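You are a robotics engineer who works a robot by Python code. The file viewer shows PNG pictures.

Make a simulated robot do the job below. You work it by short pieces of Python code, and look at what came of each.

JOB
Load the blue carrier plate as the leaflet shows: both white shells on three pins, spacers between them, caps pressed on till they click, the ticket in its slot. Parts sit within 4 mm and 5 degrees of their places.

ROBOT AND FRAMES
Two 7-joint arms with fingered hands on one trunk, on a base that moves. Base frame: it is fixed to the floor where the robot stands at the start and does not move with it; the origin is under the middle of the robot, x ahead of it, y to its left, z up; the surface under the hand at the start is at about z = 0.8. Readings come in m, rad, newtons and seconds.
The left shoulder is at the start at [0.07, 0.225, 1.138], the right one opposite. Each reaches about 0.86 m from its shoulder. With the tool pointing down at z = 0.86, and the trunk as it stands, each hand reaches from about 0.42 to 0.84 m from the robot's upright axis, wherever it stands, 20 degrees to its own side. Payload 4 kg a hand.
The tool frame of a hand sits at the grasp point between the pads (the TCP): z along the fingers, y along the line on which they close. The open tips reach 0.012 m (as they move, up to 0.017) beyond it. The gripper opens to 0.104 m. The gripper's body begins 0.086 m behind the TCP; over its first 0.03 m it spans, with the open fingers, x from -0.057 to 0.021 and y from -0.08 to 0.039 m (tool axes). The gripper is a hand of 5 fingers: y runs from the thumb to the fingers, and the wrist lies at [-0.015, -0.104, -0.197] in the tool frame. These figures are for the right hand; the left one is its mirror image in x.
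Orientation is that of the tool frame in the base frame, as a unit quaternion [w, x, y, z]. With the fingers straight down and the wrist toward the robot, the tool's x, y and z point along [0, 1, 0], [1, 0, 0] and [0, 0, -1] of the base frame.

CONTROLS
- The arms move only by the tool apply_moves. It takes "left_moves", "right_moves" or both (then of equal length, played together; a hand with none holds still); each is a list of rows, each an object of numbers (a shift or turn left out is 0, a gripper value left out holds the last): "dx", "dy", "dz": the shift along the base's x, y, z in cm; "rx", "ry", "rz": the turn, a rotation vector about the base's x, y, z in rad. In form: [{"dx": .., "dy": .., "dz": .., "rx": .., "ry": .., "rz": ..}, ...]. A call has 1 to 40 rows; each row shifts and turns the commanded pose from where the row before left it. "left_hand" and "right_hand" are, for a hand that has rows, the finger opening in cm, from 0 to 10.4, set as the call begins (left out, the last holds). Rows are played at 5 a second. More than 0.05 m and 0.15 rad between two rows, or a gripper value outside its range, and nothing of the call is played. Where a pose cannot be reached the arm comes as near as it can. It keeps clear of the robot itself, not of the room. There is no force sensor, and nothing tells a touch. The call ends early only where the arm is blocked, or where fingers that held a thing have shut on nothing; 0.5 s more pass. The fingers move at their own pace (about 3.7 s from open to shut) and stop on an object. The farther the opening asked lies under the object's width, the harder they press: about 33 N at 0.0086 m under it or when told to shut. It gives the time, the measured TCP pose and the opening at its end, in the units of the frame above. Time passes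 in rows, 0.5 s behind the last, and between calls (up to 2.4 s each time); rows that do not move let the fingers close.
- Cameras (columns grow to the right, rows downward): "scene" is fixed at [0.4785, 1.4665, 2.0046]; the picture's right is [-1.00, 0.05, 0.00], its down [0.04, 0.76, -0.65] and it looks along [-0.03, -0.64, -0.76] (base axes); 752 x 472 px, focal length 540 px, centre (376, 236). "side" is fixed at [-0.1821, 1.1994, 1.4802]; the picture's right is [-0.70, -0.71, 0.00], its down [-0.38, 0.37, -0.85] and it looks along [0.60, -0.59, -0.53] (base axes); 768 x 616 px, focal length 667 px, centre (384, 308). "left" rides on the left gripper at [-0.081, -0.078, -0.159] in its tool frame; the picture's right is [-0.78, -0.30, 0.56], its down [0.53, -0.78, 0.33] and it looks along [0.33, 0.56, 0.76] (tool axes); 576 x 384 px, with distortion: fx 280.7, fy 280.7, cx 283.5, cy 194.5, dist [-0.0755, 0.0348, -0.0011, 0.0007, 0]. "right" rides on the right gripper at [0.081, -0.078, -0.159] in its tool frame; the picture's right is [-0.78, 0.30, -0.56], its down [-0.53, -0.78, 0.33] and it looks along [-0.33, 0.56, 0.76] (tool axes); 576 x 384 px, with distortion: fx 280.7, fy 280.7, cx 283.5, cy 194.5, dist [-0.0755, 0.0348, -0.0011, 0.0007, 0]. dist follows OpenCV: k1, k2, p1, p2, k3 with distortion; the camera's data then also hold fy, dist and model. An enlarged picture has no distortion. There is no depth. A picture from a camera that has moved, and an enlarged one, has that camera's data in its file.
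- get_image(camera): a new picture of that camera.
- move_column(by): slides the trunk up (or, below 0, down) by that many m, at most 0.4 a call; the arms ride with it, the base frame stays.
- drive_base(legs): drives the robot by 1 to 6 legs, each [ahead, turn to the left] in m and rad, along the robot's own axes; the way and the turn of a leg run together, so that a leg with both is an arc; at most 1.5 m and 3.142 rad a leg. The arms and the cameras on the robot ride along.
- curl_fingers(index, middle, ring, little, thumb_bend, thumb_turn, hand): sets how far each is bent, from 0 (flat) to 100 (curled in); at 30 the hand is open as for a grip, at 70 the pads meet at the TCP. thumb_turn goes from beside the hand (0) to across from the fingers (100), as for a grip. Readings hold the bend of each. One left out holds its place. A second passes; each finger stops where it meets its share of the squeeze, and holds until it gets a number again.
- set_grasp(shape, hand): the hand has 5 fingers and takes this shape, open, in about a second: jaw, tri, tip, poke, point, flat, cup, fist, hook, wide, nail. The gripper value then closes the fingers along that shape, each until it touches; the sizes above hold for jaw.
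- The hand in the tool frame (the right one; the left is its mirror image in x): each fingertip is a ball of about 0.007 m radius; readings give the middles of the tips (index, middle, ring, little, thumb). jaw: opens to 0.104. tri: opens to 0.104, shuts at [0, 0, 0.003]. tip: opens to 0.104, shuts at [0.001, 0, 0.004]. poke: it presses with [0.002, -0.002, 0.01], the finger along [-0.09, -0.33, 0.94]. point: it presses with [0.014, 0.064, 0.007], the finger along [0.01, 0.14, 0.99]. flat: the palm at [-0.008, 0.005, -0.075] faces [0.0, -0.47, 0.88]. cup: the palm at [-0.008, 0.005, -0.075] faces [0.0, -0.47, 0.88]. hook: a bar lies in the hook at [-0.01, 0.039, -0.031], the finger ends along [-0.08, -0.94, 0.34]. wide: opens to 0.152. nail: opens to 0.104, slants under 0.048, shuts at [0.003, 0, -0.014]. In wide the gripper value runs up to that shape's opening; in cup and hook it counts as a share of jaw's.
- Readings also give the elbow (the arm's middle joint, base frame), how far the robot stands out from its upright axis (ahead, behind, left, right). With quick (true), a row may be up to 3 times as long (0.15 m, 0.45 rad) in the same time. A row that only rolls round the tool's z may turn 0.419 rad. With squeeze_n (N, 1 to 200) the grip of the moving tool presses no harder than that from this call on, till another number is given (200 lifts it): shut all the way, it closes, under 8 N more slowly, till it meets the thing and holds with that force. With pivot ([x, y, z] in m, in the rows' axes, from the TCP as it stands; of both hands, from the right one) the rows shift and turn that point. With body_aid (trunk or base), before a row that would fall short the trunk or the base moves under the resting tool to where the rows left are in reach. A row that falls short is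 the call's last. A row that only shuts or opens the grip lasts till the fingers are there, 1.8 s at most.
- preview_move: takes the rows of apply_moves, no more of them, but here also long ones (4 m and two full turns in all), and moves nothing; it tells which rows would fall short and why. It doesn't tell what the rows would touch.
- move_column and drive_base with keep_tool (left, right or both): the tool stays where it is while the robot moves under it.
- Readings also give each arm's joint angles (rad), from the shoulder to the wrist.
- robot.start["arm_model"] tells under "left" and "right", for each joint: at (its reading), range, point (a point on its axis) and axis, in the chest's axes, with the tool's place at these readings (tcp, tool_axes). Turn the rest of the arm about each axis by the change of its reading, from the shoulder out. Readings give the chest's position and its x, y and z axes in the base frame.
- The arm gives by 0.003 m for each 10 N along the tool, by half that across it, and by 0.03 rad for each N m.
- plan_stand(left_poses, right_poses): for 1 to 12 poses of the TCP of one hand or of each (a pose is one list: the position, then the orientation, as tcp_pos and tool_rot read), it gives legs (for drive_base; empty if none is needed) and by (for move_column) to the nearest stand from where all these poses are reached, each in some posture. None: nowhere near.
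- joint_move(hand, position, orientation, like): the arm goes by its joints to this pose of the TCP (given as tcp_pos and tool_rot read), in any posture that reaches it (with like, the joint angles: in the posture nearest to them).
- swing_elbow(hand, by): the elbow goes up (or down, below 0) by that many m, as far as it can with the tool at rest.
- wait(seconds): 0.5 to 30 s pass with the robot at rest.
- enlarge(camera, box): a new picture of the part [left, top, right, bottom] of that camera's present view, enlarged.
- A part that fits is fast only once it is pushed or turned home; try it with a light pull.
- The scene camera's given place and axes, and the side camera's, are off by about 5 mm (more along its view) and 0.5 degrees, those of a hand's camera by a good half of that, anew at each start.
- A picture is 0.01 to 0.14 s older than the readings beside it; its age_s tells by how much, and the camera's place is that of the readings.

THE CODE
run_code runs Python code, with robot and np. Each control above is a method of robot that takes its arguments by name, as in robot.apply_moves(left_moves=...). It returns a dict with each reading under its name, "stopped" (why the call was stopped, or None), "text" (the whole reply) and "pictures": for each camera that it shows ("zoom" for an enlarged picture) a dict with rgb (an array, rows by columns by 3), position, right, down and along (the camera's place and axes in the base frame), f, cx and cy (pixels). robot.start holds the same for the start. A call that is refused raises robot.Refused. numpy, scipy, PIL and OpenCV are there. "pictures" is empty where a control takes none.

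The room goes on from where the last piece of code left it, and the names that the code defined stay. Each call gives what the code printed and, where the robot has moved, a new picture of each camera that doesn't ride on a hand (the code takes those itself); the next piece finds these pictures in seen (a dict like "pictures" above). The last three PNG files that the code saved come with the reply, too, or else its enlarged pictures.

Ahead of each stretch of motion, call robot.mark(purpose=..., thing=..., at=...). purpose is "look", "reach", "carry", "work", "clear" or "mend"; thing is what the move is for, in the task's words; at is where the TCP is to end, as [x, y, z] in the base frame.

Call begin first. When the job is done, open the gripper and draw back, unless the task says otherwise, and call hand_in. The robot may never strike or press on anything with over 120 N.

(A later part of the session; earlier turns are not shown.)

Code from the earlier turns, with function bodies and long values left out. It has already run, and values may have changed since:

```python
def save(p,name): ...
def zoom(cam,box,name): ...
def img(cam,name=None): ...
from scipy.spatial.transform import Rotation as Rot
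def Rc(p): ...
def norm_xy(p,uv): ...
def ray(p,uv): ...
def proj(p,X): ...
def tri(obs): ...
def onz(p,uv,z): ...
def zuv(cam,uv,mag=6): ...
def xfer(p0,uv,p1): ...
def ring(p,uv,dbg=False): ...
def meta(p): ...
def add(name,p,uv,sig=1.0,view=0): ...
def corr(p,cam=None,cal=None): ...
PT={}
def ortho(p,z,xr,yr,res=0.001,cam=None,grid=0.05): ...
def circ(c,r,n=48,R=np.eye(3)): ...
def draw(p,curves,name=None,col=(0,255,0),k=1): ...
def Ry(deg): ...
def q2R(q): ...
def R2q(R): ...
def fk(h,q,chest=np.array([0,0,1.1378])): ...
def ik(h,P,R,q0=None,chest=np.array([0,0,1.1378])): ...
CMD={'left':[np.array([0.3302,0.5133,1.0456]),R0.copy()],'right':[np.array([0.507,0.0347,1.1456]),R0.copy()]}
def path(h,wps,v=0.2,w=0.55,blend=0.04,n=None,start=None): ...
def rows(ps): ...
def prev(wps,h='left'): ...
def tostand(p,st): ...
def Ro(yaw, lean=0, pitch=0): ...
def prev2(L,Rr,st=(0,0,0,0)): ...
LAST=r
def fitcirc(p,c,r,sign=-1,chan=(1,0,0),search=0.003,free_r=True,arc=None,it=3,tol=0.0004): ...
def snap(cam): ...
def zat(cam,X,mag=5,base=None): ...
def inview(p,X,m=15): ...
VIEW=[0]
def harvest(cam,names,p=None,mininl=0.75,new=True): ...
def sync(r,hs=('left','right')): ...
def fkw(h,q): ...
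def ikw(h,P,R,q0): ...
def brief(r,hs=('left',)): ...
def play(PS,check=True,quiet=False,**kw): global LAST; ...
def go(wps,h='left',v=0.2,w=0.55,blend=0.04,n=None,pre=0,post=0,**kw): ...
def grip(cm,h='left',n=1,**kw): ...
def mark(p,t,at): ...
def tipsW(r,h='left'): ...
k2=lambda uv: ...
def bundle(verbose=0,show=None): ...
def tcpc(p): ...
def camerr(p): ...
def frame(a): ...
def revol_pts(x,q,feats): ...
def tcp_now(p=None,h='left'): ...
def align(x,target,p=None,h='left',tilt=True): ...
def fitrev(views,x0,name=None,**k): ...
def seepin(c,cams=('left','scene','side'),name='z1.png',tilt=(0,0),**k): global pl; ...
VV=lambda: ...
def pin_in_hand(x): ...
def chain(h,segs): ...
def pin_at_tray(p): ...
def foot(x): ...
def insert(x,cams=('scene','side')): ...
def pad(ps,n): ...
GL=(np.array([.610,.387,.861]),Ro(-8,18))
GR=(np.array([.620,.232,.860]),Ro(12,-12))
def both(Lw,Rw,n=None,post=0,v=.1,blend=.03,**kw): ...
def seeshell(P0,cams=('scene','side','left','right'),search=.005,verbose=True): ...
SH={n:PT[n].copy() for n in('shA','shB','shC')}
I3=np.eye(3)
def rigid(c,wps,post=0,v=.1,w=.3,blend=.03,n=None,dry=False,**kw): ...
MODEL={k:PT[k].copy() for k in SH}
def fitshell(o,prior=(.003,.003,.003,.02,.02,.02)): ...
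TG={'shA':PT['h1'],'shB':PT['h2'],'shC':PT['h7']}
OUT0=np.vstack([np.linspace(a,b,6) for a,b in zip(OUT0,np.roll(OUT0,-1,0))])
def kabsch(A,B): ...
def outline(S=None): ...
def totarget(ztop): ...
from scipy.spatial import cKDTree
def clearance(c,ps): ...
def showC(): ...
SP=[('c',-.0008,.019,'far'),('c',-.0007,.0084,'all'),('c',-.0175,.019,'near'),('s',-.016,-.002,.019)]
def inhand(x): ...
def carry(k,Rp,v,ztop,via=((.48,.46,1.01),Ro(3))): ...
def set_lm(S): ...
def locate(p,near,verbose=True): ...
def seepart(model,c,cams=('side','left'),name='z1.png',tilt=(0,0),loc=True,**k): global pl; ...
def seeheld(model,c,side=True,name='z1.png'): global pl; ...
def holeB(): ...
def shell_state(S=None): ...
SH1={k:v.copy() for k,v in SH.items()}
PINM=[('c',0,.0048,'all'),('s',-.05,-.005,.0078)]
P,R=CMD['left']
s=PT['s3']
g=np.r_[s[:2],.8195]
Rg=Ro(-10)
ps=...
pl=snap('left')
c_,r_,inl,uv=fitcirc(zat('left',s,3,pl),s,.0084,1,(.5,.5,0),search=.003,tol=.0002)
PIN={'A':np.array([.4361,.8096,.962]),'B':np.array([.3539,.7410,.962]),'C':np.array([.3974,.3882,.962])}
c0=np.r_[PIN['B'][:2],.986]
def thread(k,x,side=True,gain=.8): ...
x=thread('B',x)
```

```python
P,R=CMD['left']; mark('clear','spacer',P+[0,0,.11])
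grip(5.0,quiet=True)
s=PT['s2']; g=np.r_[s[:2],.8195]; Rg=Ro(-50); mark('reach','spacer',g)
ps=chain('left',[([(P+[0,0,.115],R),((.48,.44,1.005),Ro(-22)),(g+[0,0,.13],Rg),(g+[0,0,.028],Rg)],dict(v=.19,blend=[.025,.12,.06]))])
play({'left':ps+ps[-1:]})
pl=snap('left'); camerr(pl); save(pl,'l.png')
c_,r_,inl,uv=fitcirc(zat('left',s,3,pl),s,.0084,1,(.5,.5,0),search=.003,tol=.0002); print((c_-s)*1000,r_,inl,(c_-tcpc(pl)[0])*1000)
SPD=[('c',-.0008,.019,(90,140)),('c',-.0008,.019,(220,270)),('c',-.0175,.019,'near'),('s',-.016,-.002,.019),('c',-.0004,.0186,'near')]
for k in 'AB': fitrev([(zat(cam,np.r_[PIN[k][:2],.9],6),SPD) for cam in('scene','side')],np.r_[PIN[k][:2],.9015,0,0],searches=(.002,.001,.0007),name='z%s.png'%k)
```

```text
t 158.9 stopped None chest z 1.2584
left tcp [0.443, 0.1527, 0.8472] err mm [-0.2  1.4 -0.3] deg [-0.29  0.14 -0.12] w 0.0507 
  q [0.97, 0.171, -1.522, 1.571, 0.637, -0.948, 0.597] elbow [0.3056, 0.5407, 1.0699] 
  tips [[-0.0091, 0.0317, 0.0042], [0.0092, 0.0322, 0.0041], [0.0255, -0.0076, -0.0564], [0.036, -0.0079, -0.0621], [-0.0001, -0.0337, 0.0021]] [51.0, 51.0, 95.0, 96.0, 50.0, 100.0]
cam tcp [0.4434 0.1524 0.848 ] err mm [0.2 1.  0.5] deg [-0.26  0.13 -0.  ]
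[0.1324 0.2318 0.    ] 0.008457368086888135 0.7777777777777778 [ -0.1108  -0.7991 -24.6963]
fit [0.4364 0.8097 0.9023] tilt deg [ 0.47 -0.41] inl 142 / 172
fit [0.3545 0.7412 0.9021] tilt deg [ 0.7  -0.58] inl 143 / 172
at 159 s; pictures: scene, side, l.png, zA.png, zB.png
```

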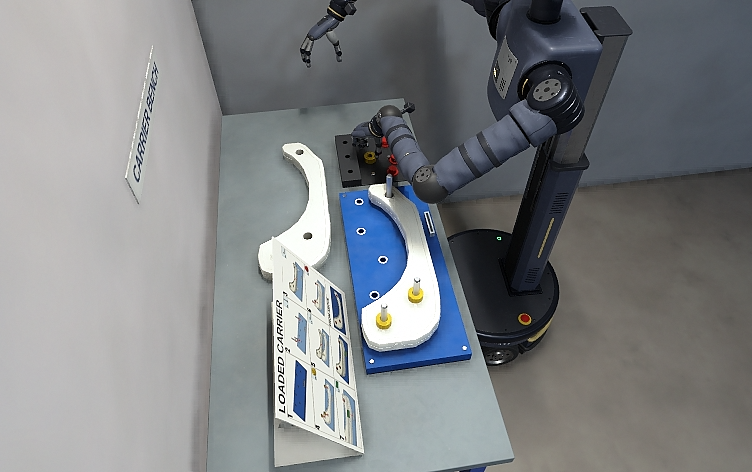

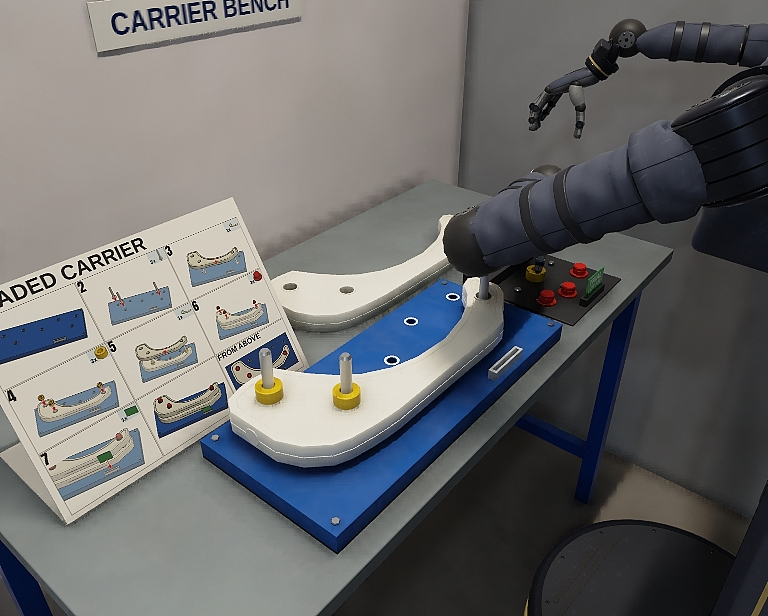

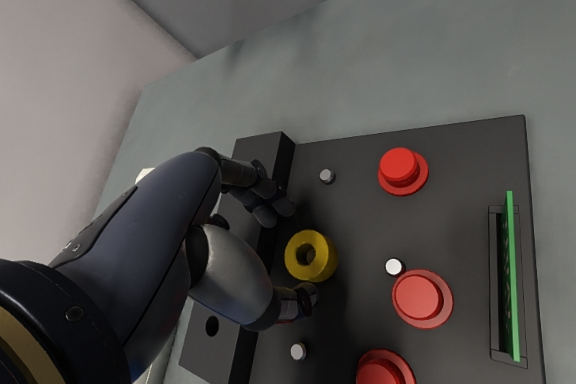

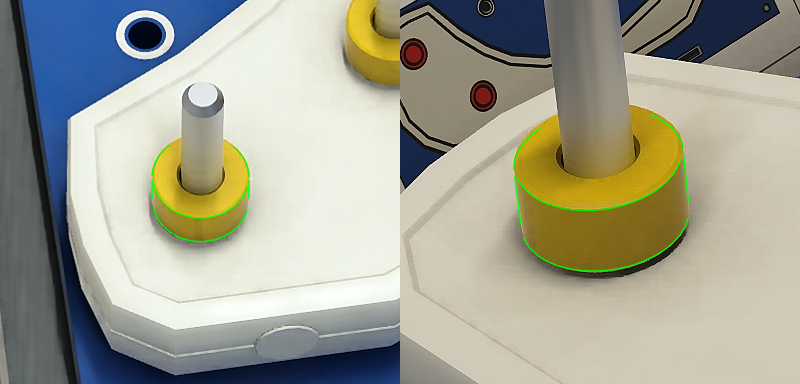

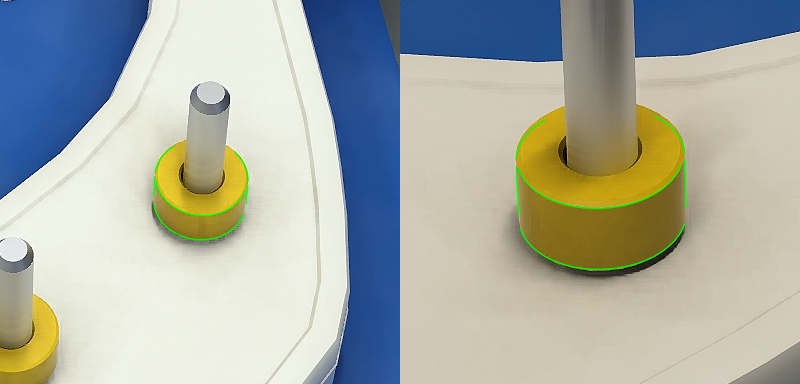

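```python
ztk=zuv('left',(500,280),1.9); vtk=VIEW[0]=VIEW[0]+1; add('s2',zat('left',s,3,pl),uv,.8,vtk)
draw(ztk,[PT['tk1'],PT['tk2'],PT['c2'],PT['peg2']],'z3.png',k=2,col=(255,0,255))
go([(g+[0,-.0004,0],Rg)],v=.06)
grip(2.8,squeeze_n=10)
assert .03<LAST['left_gripper_width']<.04
mark('carry','spacer',[*PIN['C'][:2],.899])
carry('C',Ro(-25),np.array([-.0008,.0017,-.0045]),.986,via=None)
c0=np.r_[PIN['C'][:2],.986]
x,v=seeheld(SP,c0,side='scene'); print((x[:3]-c0)*1000,np.degrees(x[3:]))
```

```text
t 159.9 stopped None chest z 1.2575
left tcp [0.4426, 0.1505, 0.8197] err mm [-0.6 -0.4  0.2] deg [-0.29  0.14 -0.12] w 0.0507 
  q [0.927, 0.157, -1.538, 1.506, 0.6, -0.89, 0.585] elbow [0.2943, 0.532, 1.0601] 
  tips [[-0.0091, 0.0317, 0.0042], [0.0092, 0.0322, 0.0041], [0.0255, -0.0076, -0.0564], [0.036, -0.0079, -0.0621], [-0.0001, -0.0337, 0.0021]] [51.0, 51.0, 95.0, 96.0, 50.0, 100.0]
t 161.4 stopped None chest z 1.2575
left tcp [0.4425, 0.1506, 0.8199] err mm [-0.7 -0.3  0.4] deg [-0.29  0.14 -0.01] w 0.0331 
  q [0.927, 0.157, -1.538, 1.508, 0.6, -0.892, 0.586] elbow [0.2943, 0.532, 1.0601] 
  tips [[-0.0092, 0.0216, 0.0039], [0.0087, 0.0227, 0.0047], [0.0254, -0.007, -0.0596], [0.0365, -0.0075, -0.0655], [0.0004, -0.024, 0.003]] [58.0, 58.0, 98.0, 99.0, 56.0, 100.0]
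t 165.0 stopped None chest z 1.2574
left tcp [0.3972, 0.3911, 0.9821] err mm [1.  1.5 0.6] deg [-0.39 -0.25 -0.07] w 0.0317 
  q [1.019, 0.892, -1.278, 2.344, 0.712, -1.286, 0.932] elbow [0.2138, 0.7459, 1.1455] 
  tips [[-0.0092, 0.0216, 0.0039], [0.0087, 0.0214, 0.0033], [0.0246, -0.0041, -0.0662], [0.0378, -0.006, -0.0708], [0.0004, -0.024, 0.003]] [59.0, 59.0, 100.0, 100.0, 57.0, 100.0]
fit [0.397  0.3889 0.9873] tilt deg [ 0.23 -0.29] inl 111 / 128
top in tool [-0.5 -0.1 -6. ] axis [-0.4  0.7]
 lm shC [-0.3  1.4  0. ] 0.78
 lm h6 [-0.4  1.3  0. ] 0.6
fit [0.4001 0.4235 1.0177] tilt deg [ 1.33 -2.58] inl 89 / 128
tri [0.3974 0.3905 0.9865] [0.174 0.174]
[-0.0303  2.2511  0.4885] [ 0.5985 -1.057 ]
at 165 s; pictures: scene, side, z3.png, z1.png
```

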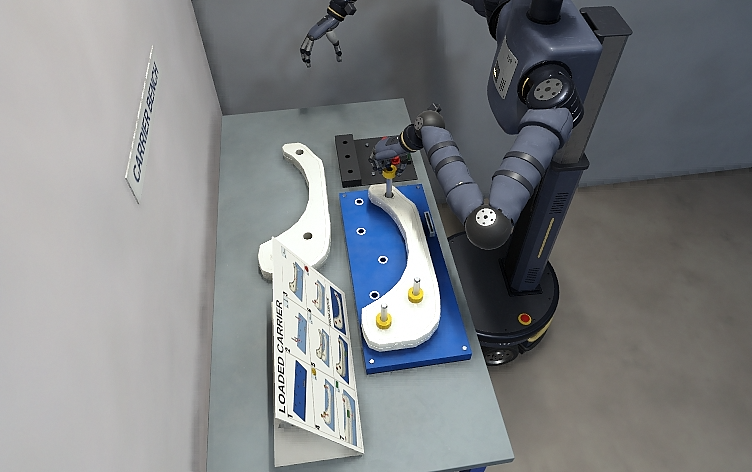

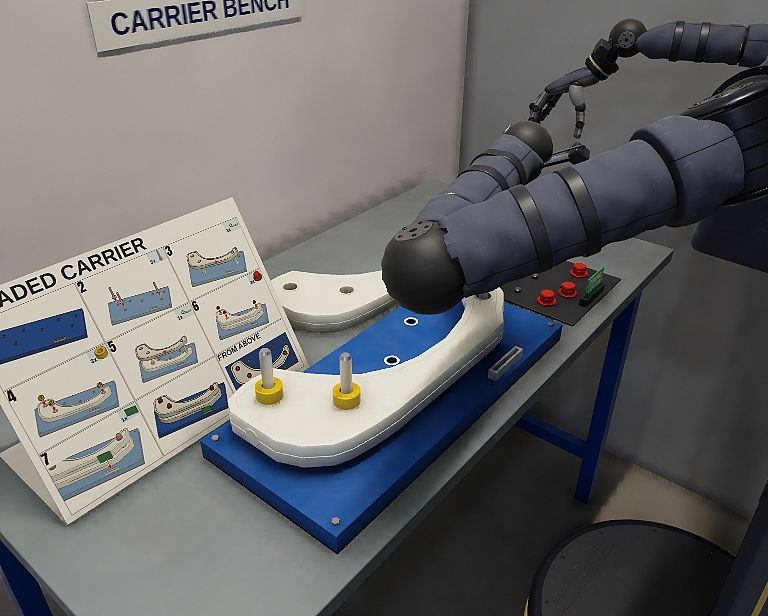

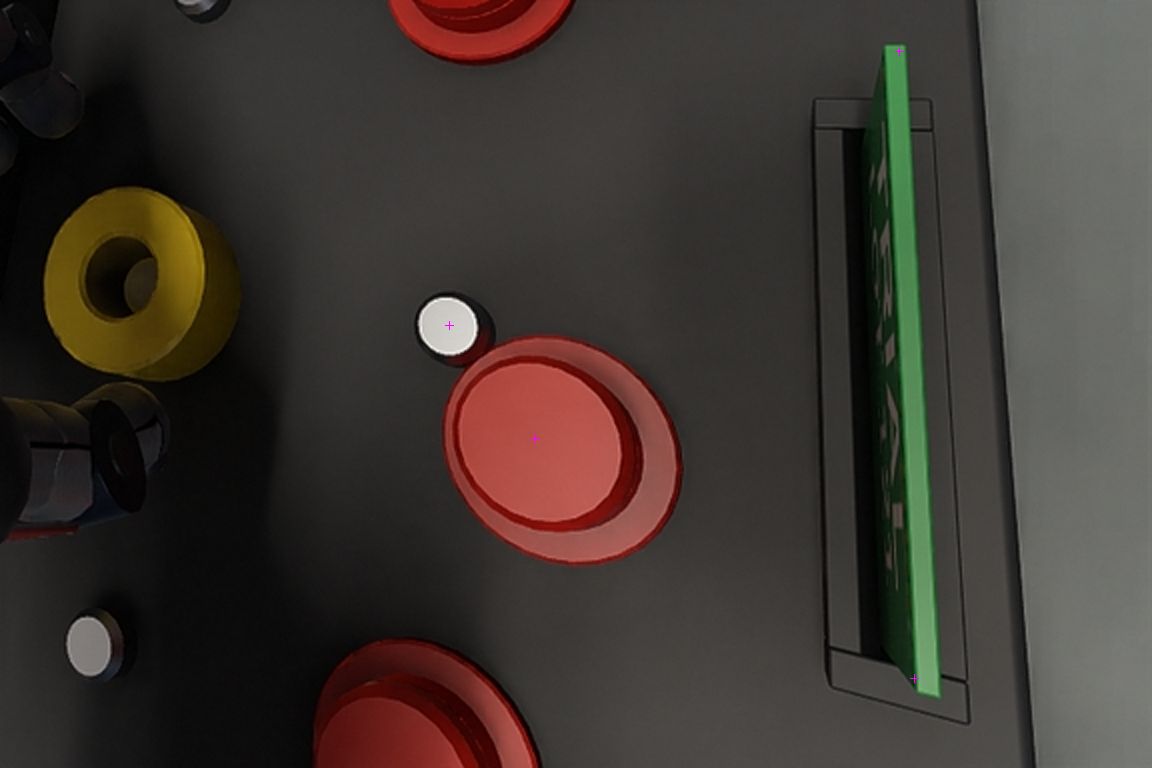

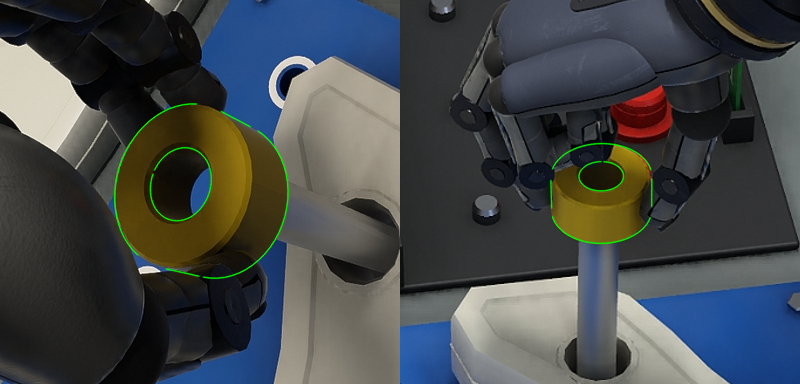

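```python
for n,uv in dict(tk1=(929,694),tk2=(895,45),c2=(539,441),peg2=(448,326.5),peg1=(90,645)).items(): add(n,ztk,k2(uv),.8,vtk)
x[3:]=0
def thread(k,x,side=True,gain=.8):
    t=PIN[k][:2]; xx=x.copy(); xx[:2]=t+(x[:2]-t)*gain
    P,R=align(xx,[*t,.983],pl)
    go([(P,R),(P-[0,0,.011],R)],v=.018,blend=.001)
    x,v=seeheld(SP,np.r_[t,.972],side=side); print((x[:3]-PIN[k])*1000,np.degrees(x[3:]))
    assert x[2]<.9755 and np.linalg.norm(x[:2]-t)<.002 and np.abs(x[3:]).max()<.045
    P,R=CMD['left']; P=P+np.r_[(t-x[:2])*.5,0]
    go([(P-[0,0,.006],R),(P+[0,0,.9015-x[2]],R)],v=.05,blend=.003)
    return fitrev([(zat('scene',np.r_[t,.9],6),SPD),(zat('left',np.r_[t,.9],3),SPD)],np.r_[t,.9025,0,0],searches=(.002,.001,.0007),name='z2.png')
x=thread('C',x,side='scene',gain=.65)
```

```text
t 166.5 stopped None chest z 1.2574
left tcp [0.3972, 0.3895, 0.9672] err mm [1.  1.3 0.2] deg [-0.39 -0.25 -0.16] w 0.0317 
  q [0.986, 0.887, -1.295, 2.327, 0.667, -1.26, 0.932] elbow [0.2125, 0.7423, 1.1418] 
  tips [[-0.0092, 0.0216, 0.0039], [0.0087, 0.0214, 0.0033], [0.0246, -0.0041, -0.0662], [0.0378, -0.006, -0.0708], [-0.0016, -0.0245, 0.0024]] [59.0, 59.0, 100.0, 100.0, 57.0, 100.0]
fit [0.3954 0.3886 0.9731] tilt deg [ 0.37 -0.95] inl 106 / 128
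top in tool [-1.  -0.1 -6.1] axis [-0.8  1.1]
 lm shC [ 0.7 -0.1  0. ] 0.79
fit [0.3993 0.4077 0.9891] tilt deg [ 0.03 -0.46] inl 89 / 128
tri [0.3977 0.389  0.9711] [0.1504 0.1504]
[0.2843 0.7762 9.0537] [ 0.2554 -0.7897]
t 168.6 stopped None chest z 1.257
left tcp [0.3971, 0.3874, 0.899] err mm [ 1.  -0.4  1.5] deg [-0.39 -0.25 -0.16] w 0.0317 
  q [0.86, 0.866, -1.382, 2.224, 0.478, -1.129, 0.951] elbow [0.1999, 0.7363, 1.1116] 
  tips [[-0.0092, 0.0216, 0.0039], [0.0087, 0.0214, 0.0033], [0.0246, -0.0041, -0.0662], [0.0378, -0.006, -0.0708], [-0.0016, -0.0245, 0.0024]] [59.0, 59.0, 100.0, 100.0, 57.0, 100.0]
fit [0.3969 0.3869 0.901 ] tilt deg [-0.14 -0.94] inl 108 / 172
at 169 s; pictures: scene, side, z1.png, z2.png
```

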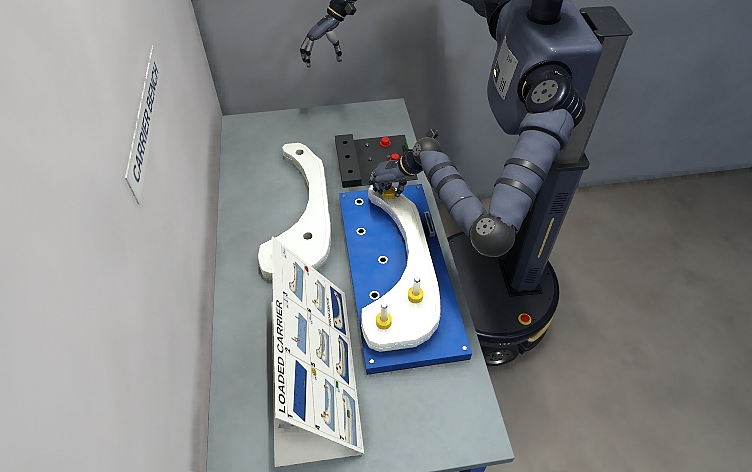

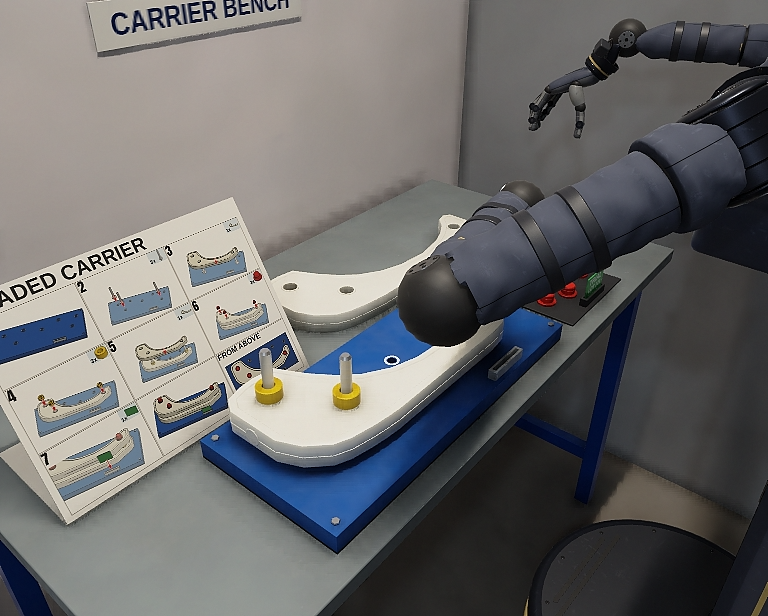

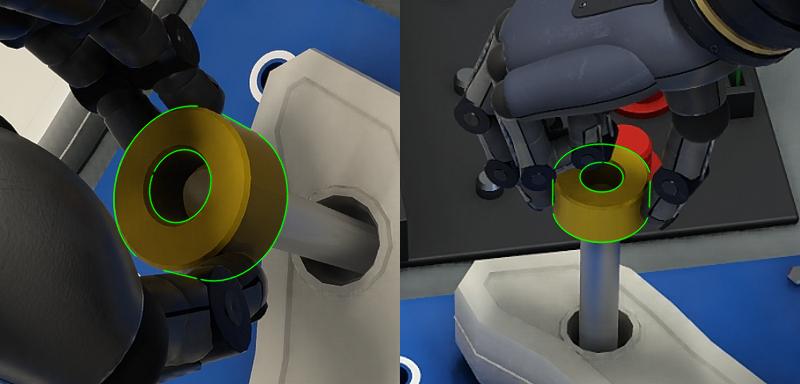

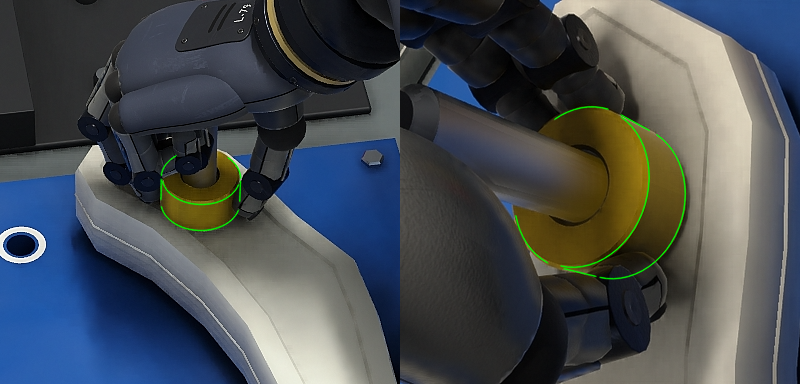

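```python
SH={k:MODEL[k]-[0,0,.04] for k in MODEL}
o=seeshell(SH,cams=('scene','side')); fitshell(o)
def touch(G,h):
    O=outline()[:len(OUT0),:2]; O=np.vstack([np.linspace(a,b,30) for a,b in zip(O,np.roll(O,-1,0))]); T=cKDTree(O); out=[]
    for t in robot.start[h+'_fingertips']:
        ys=np.sign(t[1])*np.arange(.075,0,-.0005); P=G[0]+np.c_[np.full(len(ys),t[0]),ys,np.full(len(ys),t[2])]@G[1].T
        out.append(ys[np.argmax(T.query(P[:,:2])[0]<.007)])
    return np.round(np.array(out)*1000,1)
print('old',touch(GL,'left'),touch(GR,'right'))
for x_,y_,yaw in ((.609,.375,-13),(.608,.37,-14),(.610,.37,-15),(.609,.365,-12)): print('L',x_,y_,yaw,touch((np.array([x_,y_,.821]),Ro(yaw,17)),'left'))
for x_,y_,yaw in ((.62,.232,18),(.621,.232,20),(.62,.237,18)): print('R',x_,y_,yaw,touch((np.array([x_,y_,.82]),Ro(yaw,-13)),'right'))
```

```text
shA side [-0.3  0.2] r 13.7 inl 1.00
shB scene [-0.2  0.2] r 13.7 inl 1.00
shB side [-0.3  0.2] r 13.7 inl 1.00
shC scene [-0.2  0.1] r 13.7 inl 0.96
shC side [-0.6  0.6] r 13.7 inl 0.97
d [-0.2  0.1 -0.1] [ 0.02  0.   -0.  ] res [ 0.1 -0.  -0.2 -0.   0.1  0.   0.1  0.7  0.1 -0.6]
{'shA': array([0.715 , 0.5622, 0.8395]), 'shB': array([0.6317, 0.4943, 0.8394]), 'shC': array([0.67  , 0.1409, 0.8393])} tilt [-0.04 -0.02]
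old [ 36.   37.   41.5  48.  -41.5] [ 35.   36.5  41.   47.  -36.5]
L 0.609 0.375 -13 [ 35.5  35.   34.   38.5 -40.5]
L 0.608 0.37 -14 [ 36.   35.   34.   36.5 -39. ]
L 0.61 0.37 -15 [ 34.   32.5  31.5  33.5 -41.5]
L 0.609 0.365 -12 [ 33.5  33.   33.   35.  -39. ]
R 0.62 0.232 18 [ 35.5  35.   37.   41.  -37.5]
R 0.621 0.232 20 [ 35.   34.   35.   38.5 -38.5]
R 0.62 0.237 18 [ 34.   33.5  34.5  38.5 -38. ]
at 169 s; pictures: 756_zoom.png, 757_zoom.png, 758_zoom.png
```

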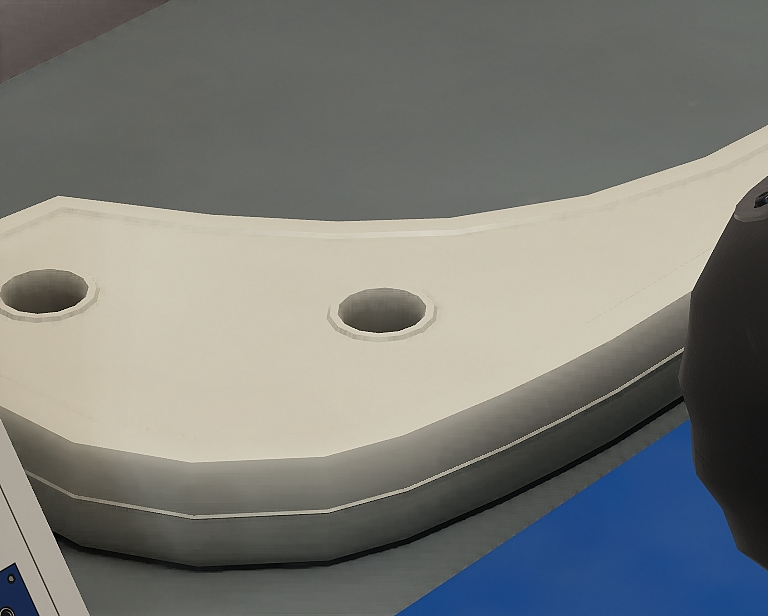

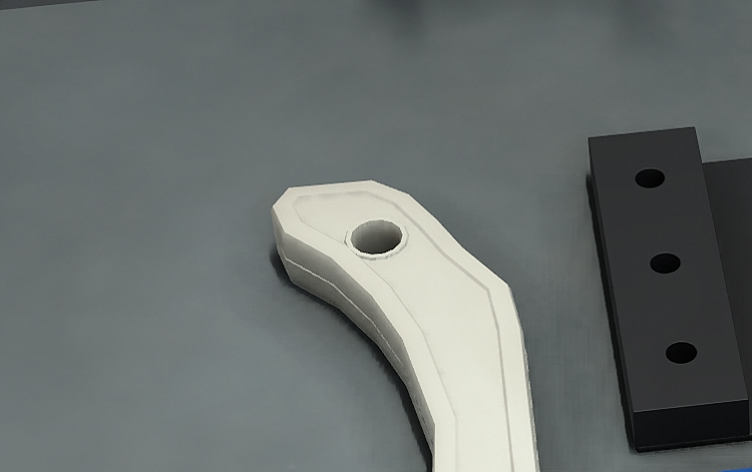

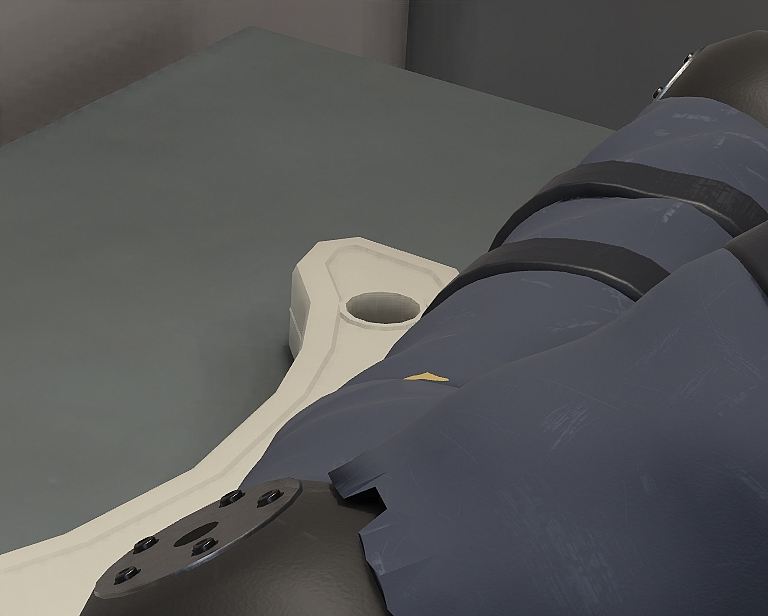

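```python
GL=(np.array([.608,.372,.8225]),Ro(-14,16)); GR=(np.array([.6205,.2315,.822]),Ro(19,-13))
P,R=CMD['left']; mark('clear','spacer',P+[0,0,.11])
grip(5.0,quiet=True)
mark('reach','white shell',GL[0])
L=path('left',[(P+[0,0,.115],R),(GL[0]+[-.03,0,.18],Ro(-15,13)),(GL[0]+[0,0,.06],GL[1])],v=.16,blend=[.025,.05])
Rr=path('right',[(GR[0]+[0,0,.06],GR[1])],n=len(L)-4); Rr=[Rr[0]]*3+Rr
play({'left':L,'right':Rr},right_hand=8.8)
r=robot.set_grasp(shape='jaw',hand='left'); print(r['stopped'],r['left_fingertips'])
fitrev([(zat(cam,np.r_[PIN['C'][:2],.9],6),SPD) for cam in('side',)],np.r_[PIN['C'][:2],.902,0,0],searches=(.002,.001,.0007),prior=(.0001,.0001,.001,.05,.05),name='z1.png')
save(snap('left'),'l.png')
```

```text
t 173.5 stopped None chest z 1.2567
left tcp [0.6078, 0.3746, 0.8826] err mm [-0.2  2.6  0.1] deg [-0.   -0.23  0.09] w 0.0495 
  q [0.99, 0.531, -1.223, 1.361, 0.979, -0.801, 0.604] elbow [0.2756, 0.6561, 1.103] 
  tips [[-0.0089, 0.0315, 0.0043], [0.0093, 0.0322, 0.0049], [0.0248, -0.0067, -0.0564], [0.0359, -0.0076, -0.0617], [0.0001, -0.0329, 0.0031]] [51.0, 51.0, 95.0, 96.0, 51.0, 100.0]
right tcp [0.6206, 0.2352, 0.8807] err mm [ 0.1  3.7 -1.3] deg [0.12 0.44 0.4 ] w 0.0854 
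  q [1.117, 0.487, -1.422, 1.332, -2.182, 0.766, -2.388] elbow [0.3384, -0.083, 1.1287] 
  tips [[0.0064, 0.0506, 0.0033], [-0.0109, 0.0516, 0.0026], [-0.0275, 0.0511, 0.0004], [-0.042, 0.0501, -0.0152], [-0.0004, -0.0517, 0.0028]] [36.0, 36.0, 36.0, 38.0, 38.0, 98.0]
None [[-0.0062, 0.0595, 0.0024], [0.0112, 0.0584, 0.0043], [0.0283, 0.0488, 0.0024], [0.043, 0.0472, -0.0144], [0.0004, -0.0588, 0.0019]]
fit [0.3974 0.3875 0.9013] tilt deg [ 1.92 -2.29] inl 64 / 86
at 175 s; pictures: scene, side, z1.png, l.png
```

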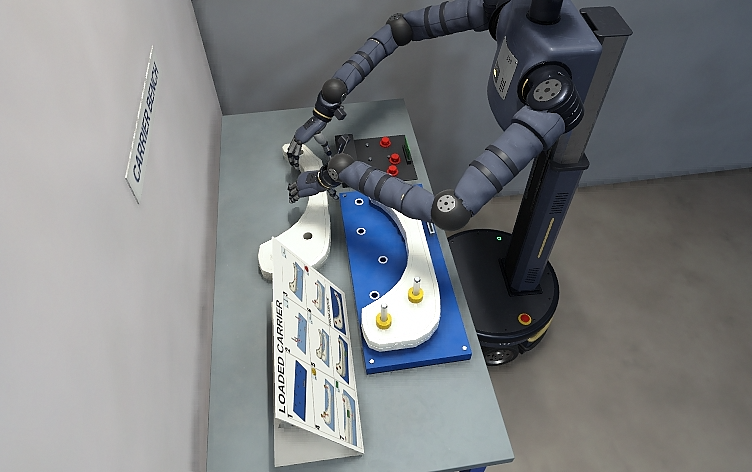

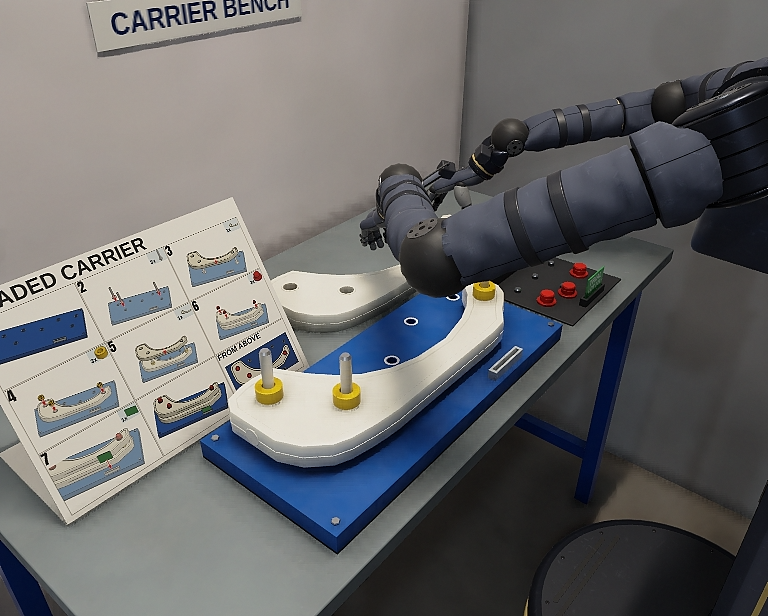

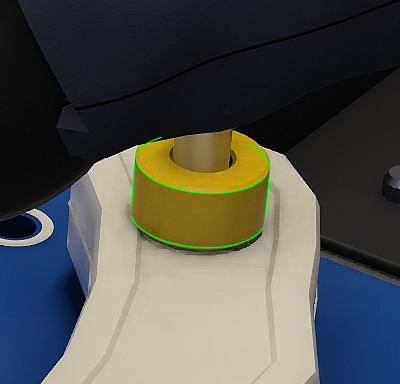

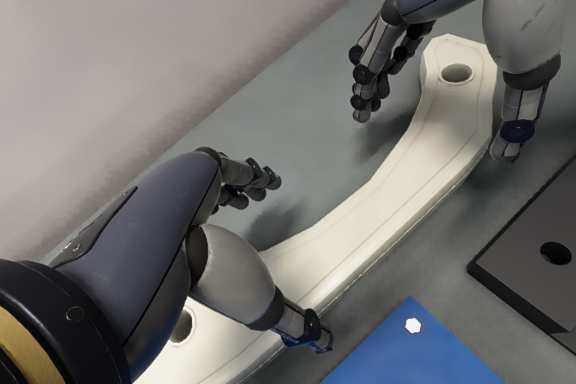

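```python
both([GL],[GR],v=.08,left_hand=9.0,right_hand=8.8)
play({'left':[tuple(CMD['left'])]*3,'right':[tuple(CMD['right'])]*3},check=False,left_hand=4.0,right_hand=4.0,squeeze_n=25)
o=seeshell(SH); fitshell(o,(.003,.003,.0003,.001,.001,.02))
assert LAST['left_gripper_width']>.046 and LAST['right_gripper_width']>.046
dT=np.mean([TG[k]-SH[k] for k in SH],0)
mark('carry','white shell',CMD['left'][0]+[dT[0],dT[1],.103])
c=np.mean(list(SH.values()),0)
rigid(c,[((0,0,.04),I3)],v=.05)
o=seeshell(SH); fitshell(o)
save(snap('left'),'l.png')
```

```text
t 178.8 stopped None chest z 1.2567
left tcp [0.6087, 0.373, 0.8218] err mm [ 0.7  1.  -0.7] deg [-0.   -0.23  0.09] w 0.087 
  q [0.915, 0.468, -1.237, 1.216, 0.965, -0.684, 0.532] elbow [0.2721, 0.6332, 1.0753] 
  tips [[-0.0069, 0.0523, 0.0037], [0.0107, 0.0516, 0.0038], [0.0268, 0.0527, 0.0006], [0.0428, 0.0529, -0.0171], [0.0001, -0.0535, 0.0034]] [36.0, 35.0, 35.0, 35.0, 37.0, 98.0]
right tcp [0.6221, 0.2343, 0.8218] err mm [ 1.6  2.8 -0.2] deg [0.12 0.44 0.4 ] w 0.0854 
  q [1.04, 0.428, -1.45, 1.183, -2.197, 0.642, -2.438] elbow [0.3319, -0.066, 1.1009] 
  tips [[0.0064, 0.0506, 0.0033], [-0.0109, 0.0516, 0.0026], [-0.0275, 0.0511, 0.0004], [-0.042, 0.0501, -0.0152], [-0.0004, -0.0517, 0.0028]] [36.0, 36.0, 36.0, 38.0, 38.0, 98.0]
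t 180.3 stopped None chest z 1.2567
left tcp [0.6084, 0.3735, 0.822] err mm [ 0.4  1.5 -0.5] deg [-0.01 -0.3  -0.39] w 0.0539 
  q [0.916, 0.469, -1.237, 1.218, 0.972, -0.684, 0.522] elbow [0.2723, 0.6344, 1.0795] 
  tips [[-0.0062, 0.0346, 0.0038], [0.0106, 0.0324, 0.0036], [0.0273, 0.0312, 0.0002], [0.042, 0.042, -0.0115], [-0.0018, -0.0394, 0.0027]] [50.0, 50.0, 51.0, 44.0, 50.0, 99.0]
right tcp [0.6214, 0.2332, 0.8219] err mm [ 0.9  1.7 -0.1] deg [0.05 0.33 0.55] w 0.0504 
  q [1.04, 0.431, -1.452, 1.187, -2.192, 0.642, -2.443] elbow [0.3345, -0.065, 1.1033] 
  tips [[0.006, 0.0344, 0.0035], [-0.0117, 0.0333, 0.0038], [-0.0281, 0.0334, 0.0004], [-0.0418, 0.0401, -0.0118], [-0.0001, -0.0361, 0.0036]] [50.0, 50.0, 50.0, 46.0, 52.0, 100.0]
shA side [-2.3  1.8] r 13.7 inl 0.99
shB scene [-1.4  0.7] r 13.7 inl 0.99
shB side [-1.3  0.7] r 13.7 inl 0.97
d [-0.1  1.3  0. ] [0.   0.   0.77] res [ 0.  -0.1 -0.1  0.1  0.1  0.1]
{'shA': array([0.7126, 0.564 , 0.8395]), 'shB': array([0.6303, 0.495 , 0.8394]), 'shC': array([0.6734, 0.1422, 0.8394])} tilt [-0.04 -0.02]
t 182.0 stopped None chest z 1.2566
left tcp [0.6085, 0.3722, 0.8626] err mm [0.5 0.2 0.1] deg [-0.14 -0.05  0.07] w 0.0525 
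  q [0.967, 0.511, -1.236, 1.321, 0.969, -0.763, 0.592] elbow [0.2762, 0.6464, 1.093] 
  tips [[-0.0062, 0.0346, 0.0038], [0.0106, 0.0324, 0.0036], [0.0281, 0.0326, 0.0], [0.042, 0.042, -0.0115], [-0.0016, -0.0393, 0.003]] [49.0, 50.0, 51.0, 44.0, 51.0, 99.0]
right tcp [0.6214, 0.2347, 0.8612] err mm [ 0.9  3.2 -0.8] deg [-0.07  0.54  0.64] w 0.05 
  q [1.096, 0.471, -1.436, 1.283, -2.176, 0.724, -2.414] elbow [0.3356, -0.0761, 1.1201] 
  tips [[0.0064, 0.0325, 0.0038], [-0.0109, 0.0327, 0.0037], [-0.0273, 0.0327, -0.0003], [-0.0418, 0.0401, -0.0118], [-0.0001, -0.0361, 0.0036]] [50.0, 50.0, 50.0, 47.0, 53.0, 100.0]
shA side [-3.6  2.2] r 13.7 inl 1.00
shB scene [-0.8  1.2] r 13.7 inl 1.00
shB side [-2.3  1.5] r 13.7 inl 0.94
shC side [0.2 0.5] r 13.7 inl 0.61
d [-0.3  0.2 -1.1] [-0.2   0.2   0.18] res [-0.2 -0.   0.  -0.3 -0.   0.2  0.  -0. ]
{'shA': array([0.7118, 0.5643, 0.8777]), 'shB': array([0.6296, 0.495 , 0.8782]), 'shC': array([0.6738, 0.1423, 0.8792])} tilt [0.16 0.18]
at 182 s; pictures: scene, side, l.png
```

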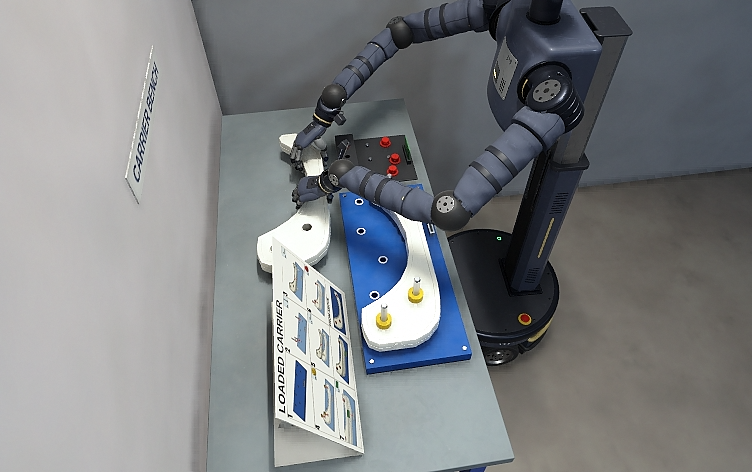

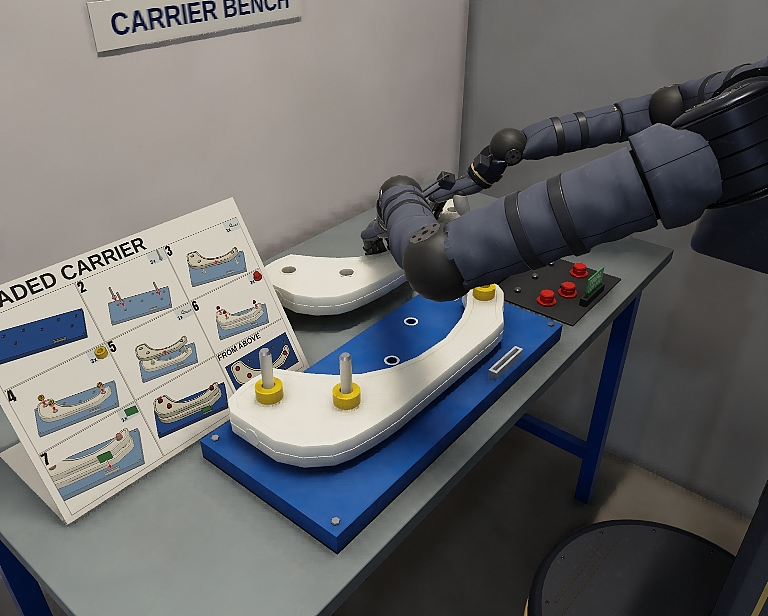

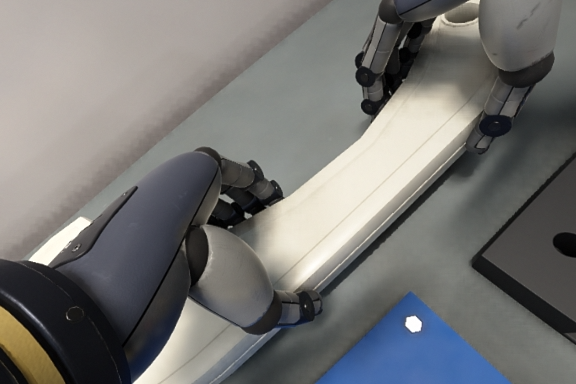

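```python
c,d,R=totarget(1.019); print(d,np.degrees(Rot.from_matrix(R).as_rotvec()))
wps=[((-.03,0,d[2]*.78),I3),((-.185,.01,d[2]+.004),R),(d,R)]
assert clearance(c,rigid(c,wps,v=.13,blend=[.05,.07],dry=True))>.03
rigid(c,wps,v=.13,blend=[.05,.07],post=1)
o=seeshell(SH); fitshell(o); print({k:np.round((SH[k]-TG[k])*1000,1) for k in SH})
showC()
```

```text
[-0.2759  0.2457  0.1407] [ 0.1847 -0.1613 -0.0472]
leaflet [ 7.5  7.2  6.5  6.   5.4  4.9  4.6  4.6  4.7  5.7  6.3  7.   7.8  8.3  8.4  8.9  9.5 10.1 10.7 11.3 11.8 12. ]
pins [17.6 17.4 16.8 16.2 15.3 13.9 11.7  9.3  6.9  4.6  2.6  1.9  2.5  3.2  2.9  2.5  2.3  2.1  1.9  2.8  3.2  3.2]
t 186.8 stopped None chest z 1.2561
left tcp [0.3324, 0.6171, 1.0023] err mm [ 0.2 -0.8 -0.6] deg [-0.34 -0.05  0.14] w 0.052 
  q [0.829, 1.817, -1.197, 2.248, 1.691, -0.51, 0.133] elbow [-0.023, 0.8121, 1.3054] 
  tips [[-0.0046, 0.0348, 0.0038], [0.0114, 0.0336, 0.0039], [0.0277, 0.0333, 0.0001], [0.0415, 0.0437, -0.0124], [-0.0003, -0.0381, 0.0026]] [49.0, 50.0, 51.0, 44.0, 52.0, 100.0]
right tcp [0.3465, 0.4799, 1.002] err mm [2.  2.6 0. ] deg [0.2  0.41 0.32] w 0.0497 
  q [1.25, -0.061, -1.543, 1.876, -2.52, 1.527, -1.47] elbow [0.3672, 0.0976, 1.1554] 
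  tips [[0.0064, 0.0325, 0.0038], [-0.0109, 0.0327, 0.0037], [-0.0273, 0.0327, -0.0003], [-0.0418, 0.0401, -0.0118], [-0.0001, -0.0361, 0.0036]] [50.0, 50.0, 50.0, 47.0, 53.0, 100.0]
shA scene [1.9 1.6] r 13.7 inl 0.94
shA side [0.  1.4] r 13.7 inl 1.00
shB scene [1.7 1.4] r 13.7 inl 1.00
shB side [0.6 1.3] r 13.7 inl 0.99
d [ 1.2  0.5 -0.4] [-0.3   0.18 -0.22] res [ 0.1 -1.1 -0.3  0.6  0.  -0.6 -0.6  0.4]
{'shA': array([0.4379, 0.8104, 1.0176]), 'shB': array([0.3554, 0.7415, 1.0182]), 'shC': array([0.3979, 0.3886, 1.0199])} tilt [0.18 0.3 ]
{'shA': array([  1.8,   0.3, 185.9]), 'shB': array([  1.6,   0.8, 186.5]), 'shC': array([  0.2,   0.5, 188.2])}
left [-1.2685  1.2341  0.    ] 0.5555555555555556
scene [-0.1401  0.4404  0.    ] 0.5555555555555556
at 187 s; pictures: scene, side, z1.png, z2.png
```

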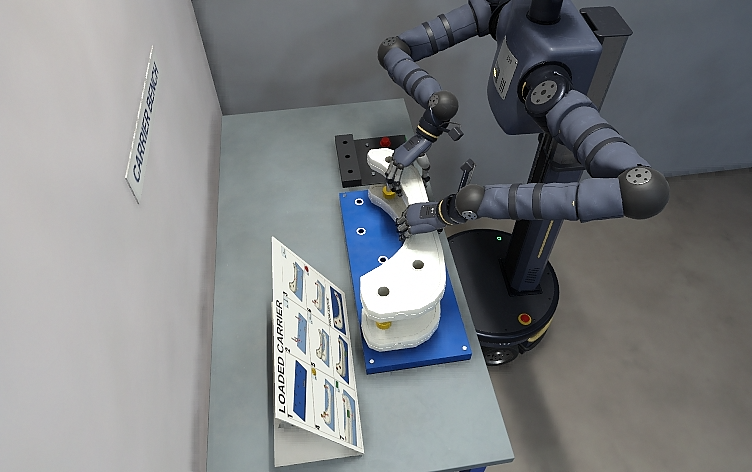

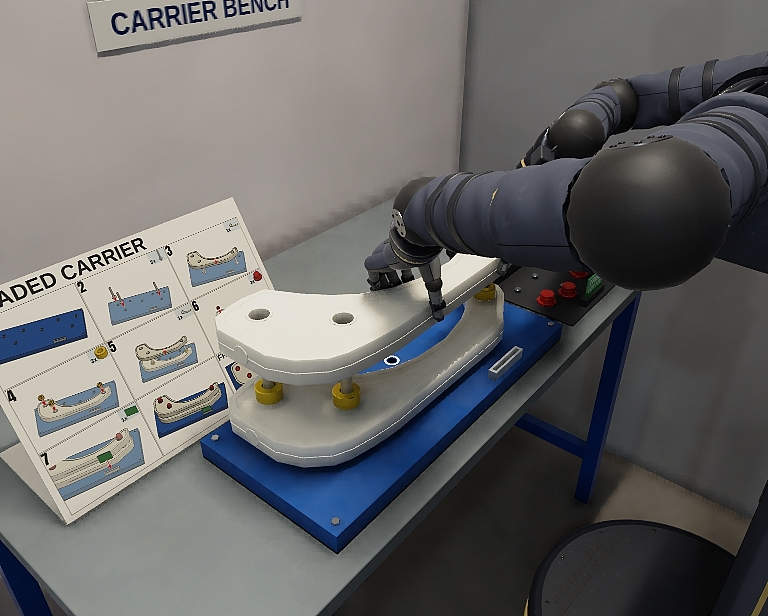

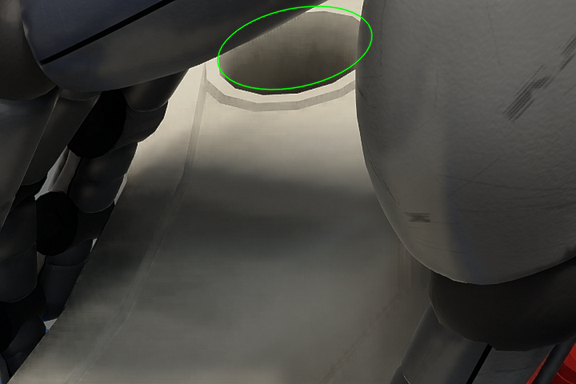

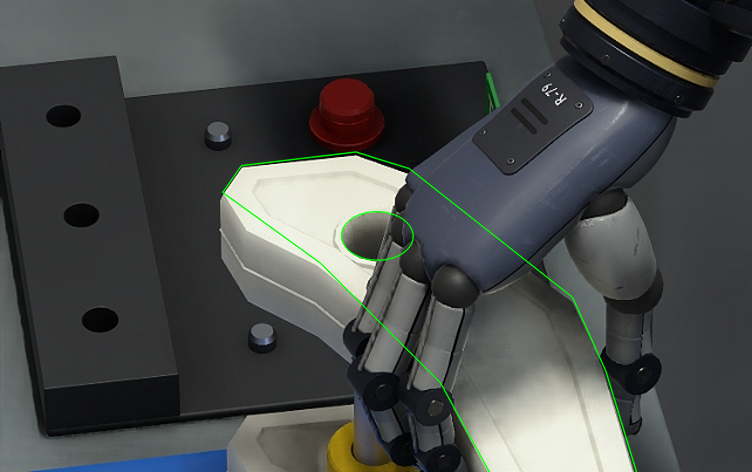

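```python
SH['shC'][2]-=.0008
c,d,R=totarget(1.005); R=Rot.from_rotvec(Rot.from_matrix(R).as_rotvec()*.7).as_matrix(); d[:2]*=.7
rigid(c,[(d,R),(d+[0,0,-.056],R)],v=.045,blend=.003)
o=seeshell(SH,cams=('scene','side')); fitshell(o,(.003,.003,.003,.005,.01,.006)); E={k:np.round((SH[k]-TG[k])*1000,1) for k in SH}; print(E)
assert all(np.linalg.norm(e[:2])<3.5 and abs(e[2]-117.3)<3.5 for e in E.values()) and len(o['shA'])+len(o['shB'])>=3
c,d,R=totarget(.9412); d[:2]*=.6; R=Rot.from_rotvec(Rot.from_matrix(R).as_rotvec()*.5).as_matrix()
rigid(c,[(d,R)],v=.02)
o=seeshell(SH,cams=('scene','side')); fitshell(o,(.003,.003,.003,.004,.01,.004)); E={k:np.round((SH[k]-TG[k])*1000,1) for k in SH}; print(E)
showC()
```

```text
t 189.1 stopped None chest z 1.2561
left tcp [0.3311, 0.6176, 0.9334] err mm [-0.4  0.3  0.1] deg [-0.42 -0.11  0.01] w 0.052 
  q [0.719, 1.71, -1.309, 2.173, 1.48, -0.337, 0.208] elbow [0.002, 0.8193, 1.2787] 
  tips [[-0.0046, 0.0348, 0.0038], [0.0114, 0.0336, 0.0039], [0.0277, 0.0333, 0.0001], [0.0415, 0.0437, -0.0124], [-0.0003, -0.0381, 0.0026]] [49.0, 50.0, 51.0, 44.0, 52.0, 100.0]
right tcp [0.3457, 0.479, 0.9303] err mm [ 1.5  2.1 -1.8] deg [0.46 0.29 0.53] w 0.0491 
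  q [1.157, -0.038, -1.684, 1.815, -2.662, 1.4, -1.422] elbow [0.3551, 0.0912, 1.1202] 
  tips [[0.0064, 0.0345, 0.004], [-0.0114, 0.0342, 0.0036], [-0.0273, 0.0327, -0.0003], [-0.0433, 0.0376, -0.012], [-0.0001, -0.0361, 0.0036]] [49.0, 50.0, 50.0, 48.0, 55.0, 100.0]
shA scene [-0.  -0.2] r 13.7 inl 0.90
shA side [-0.6 -0.4] r 13.7 inl 0.81
shB scene [-0.1  0. ] r 13.7 inl 0.90
shB side [-0.8 -0.1] r 13.7 inl 0.81
d [-0.2 -0.6 -0.6] [ 0.01 -0.1  -0.06] res [ 0.1 -0.6 -0.2  0.4 -0.  -0.4 -0.4  0.2]
{'shA': array([0.4365, 0.8095, 0.9483]), 'shB': array([0.3542, 0.7405, 0.9483]), 'shC': array([0.3973, 0.3877, 0.9486])} tilt [-0.02  0.04]
{'shA': array([  0.5,  -0.6, 116.6]), 'shB': array([  0.3,  -0.2, 116.7]), 'shC': array([ -0.4,  -0.4, 116.9])}
t 190.3 stopped None chest z 1.2567
left tcp [0.3317, 0.6178, 0.9273] err mm [0.3 0.3 1.2] deg [-0.15 -0.47  0.08] w 0.052 
  q [0.71, 1.7, -1.318, 2.164, 1.459, -0.321, 0.216] elbow [0.0055, 0.8186, 1.2771] 
  tips [[-0.0046, 0.0348, 0.0038], [0.0114, 0.0336, 0.0039], [0.0277, 0.0333, 0.0001], [0.0415, 0.0437, -0.0124], [-0.0003, -0.0381, 0.0026]] [49.0, 50.0, 51.0, 44.0, 52.0, 100.0]
right tcp [0.3453, 0.4791, 0.9242] err mm [ 0.9  2.  -0.7] deg [0.39 0.05 0.29] w 0.0487 
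  q [1.15, -0.04, -1.693, 1.805, -2.672, 1.391, -1.419] elbow [0.355, 0.0917, 1.1214] 
  tips [[0.006, 0.0325, 0.003], [-0.0117, 0.0328, 0.0042], [-0.0273, 0.0327, -0.0003], [-0.0436, 0.0368, -0.0119], [-0.0003, -0.0358, 0.0034]] [50.0, 50.0, 51.0, 49.0, 55.0, 100.0]
shA scene [ 0.4 -2.4] r 13.7 inl 0.83
shA side [ 4.2 -3. ] r 13.9 inl 0.81
shB scene [-0.1 -1.9] r 13.7 inl 0.82
shB side [ 2.6 -2.5] r 13.8 inl 0.80
d [-0.  -0.5  2.6] [ 0.08 -0.44 -0.15] res [ 0.2 -0.5 -0.3  0.7 -0.2 -0.3 -0.3  0.1]
{'shA': array([0.4367, 0.8092, 0.9443]), 'shB': array([0.3542, 0.7403, 0.9435]), 'shC': array([0.3968, 0.3874, 0.9435])} tilt [-0.45 -0.05]
{'shA': array([  0.6,  -0.9, 112.6]), 'shB': array([  0.4,  -0.4, 111.9]), 'shC': array([ -0.9,  -0.7, 111.9])}
left [-1.2974 -1.1162  0.    ] 0.5
scene [-0.5724 -0.0816  0.    ] 0.3888888888888889
at 190 s; pictures: scene, side, z1.png, z2.png
```

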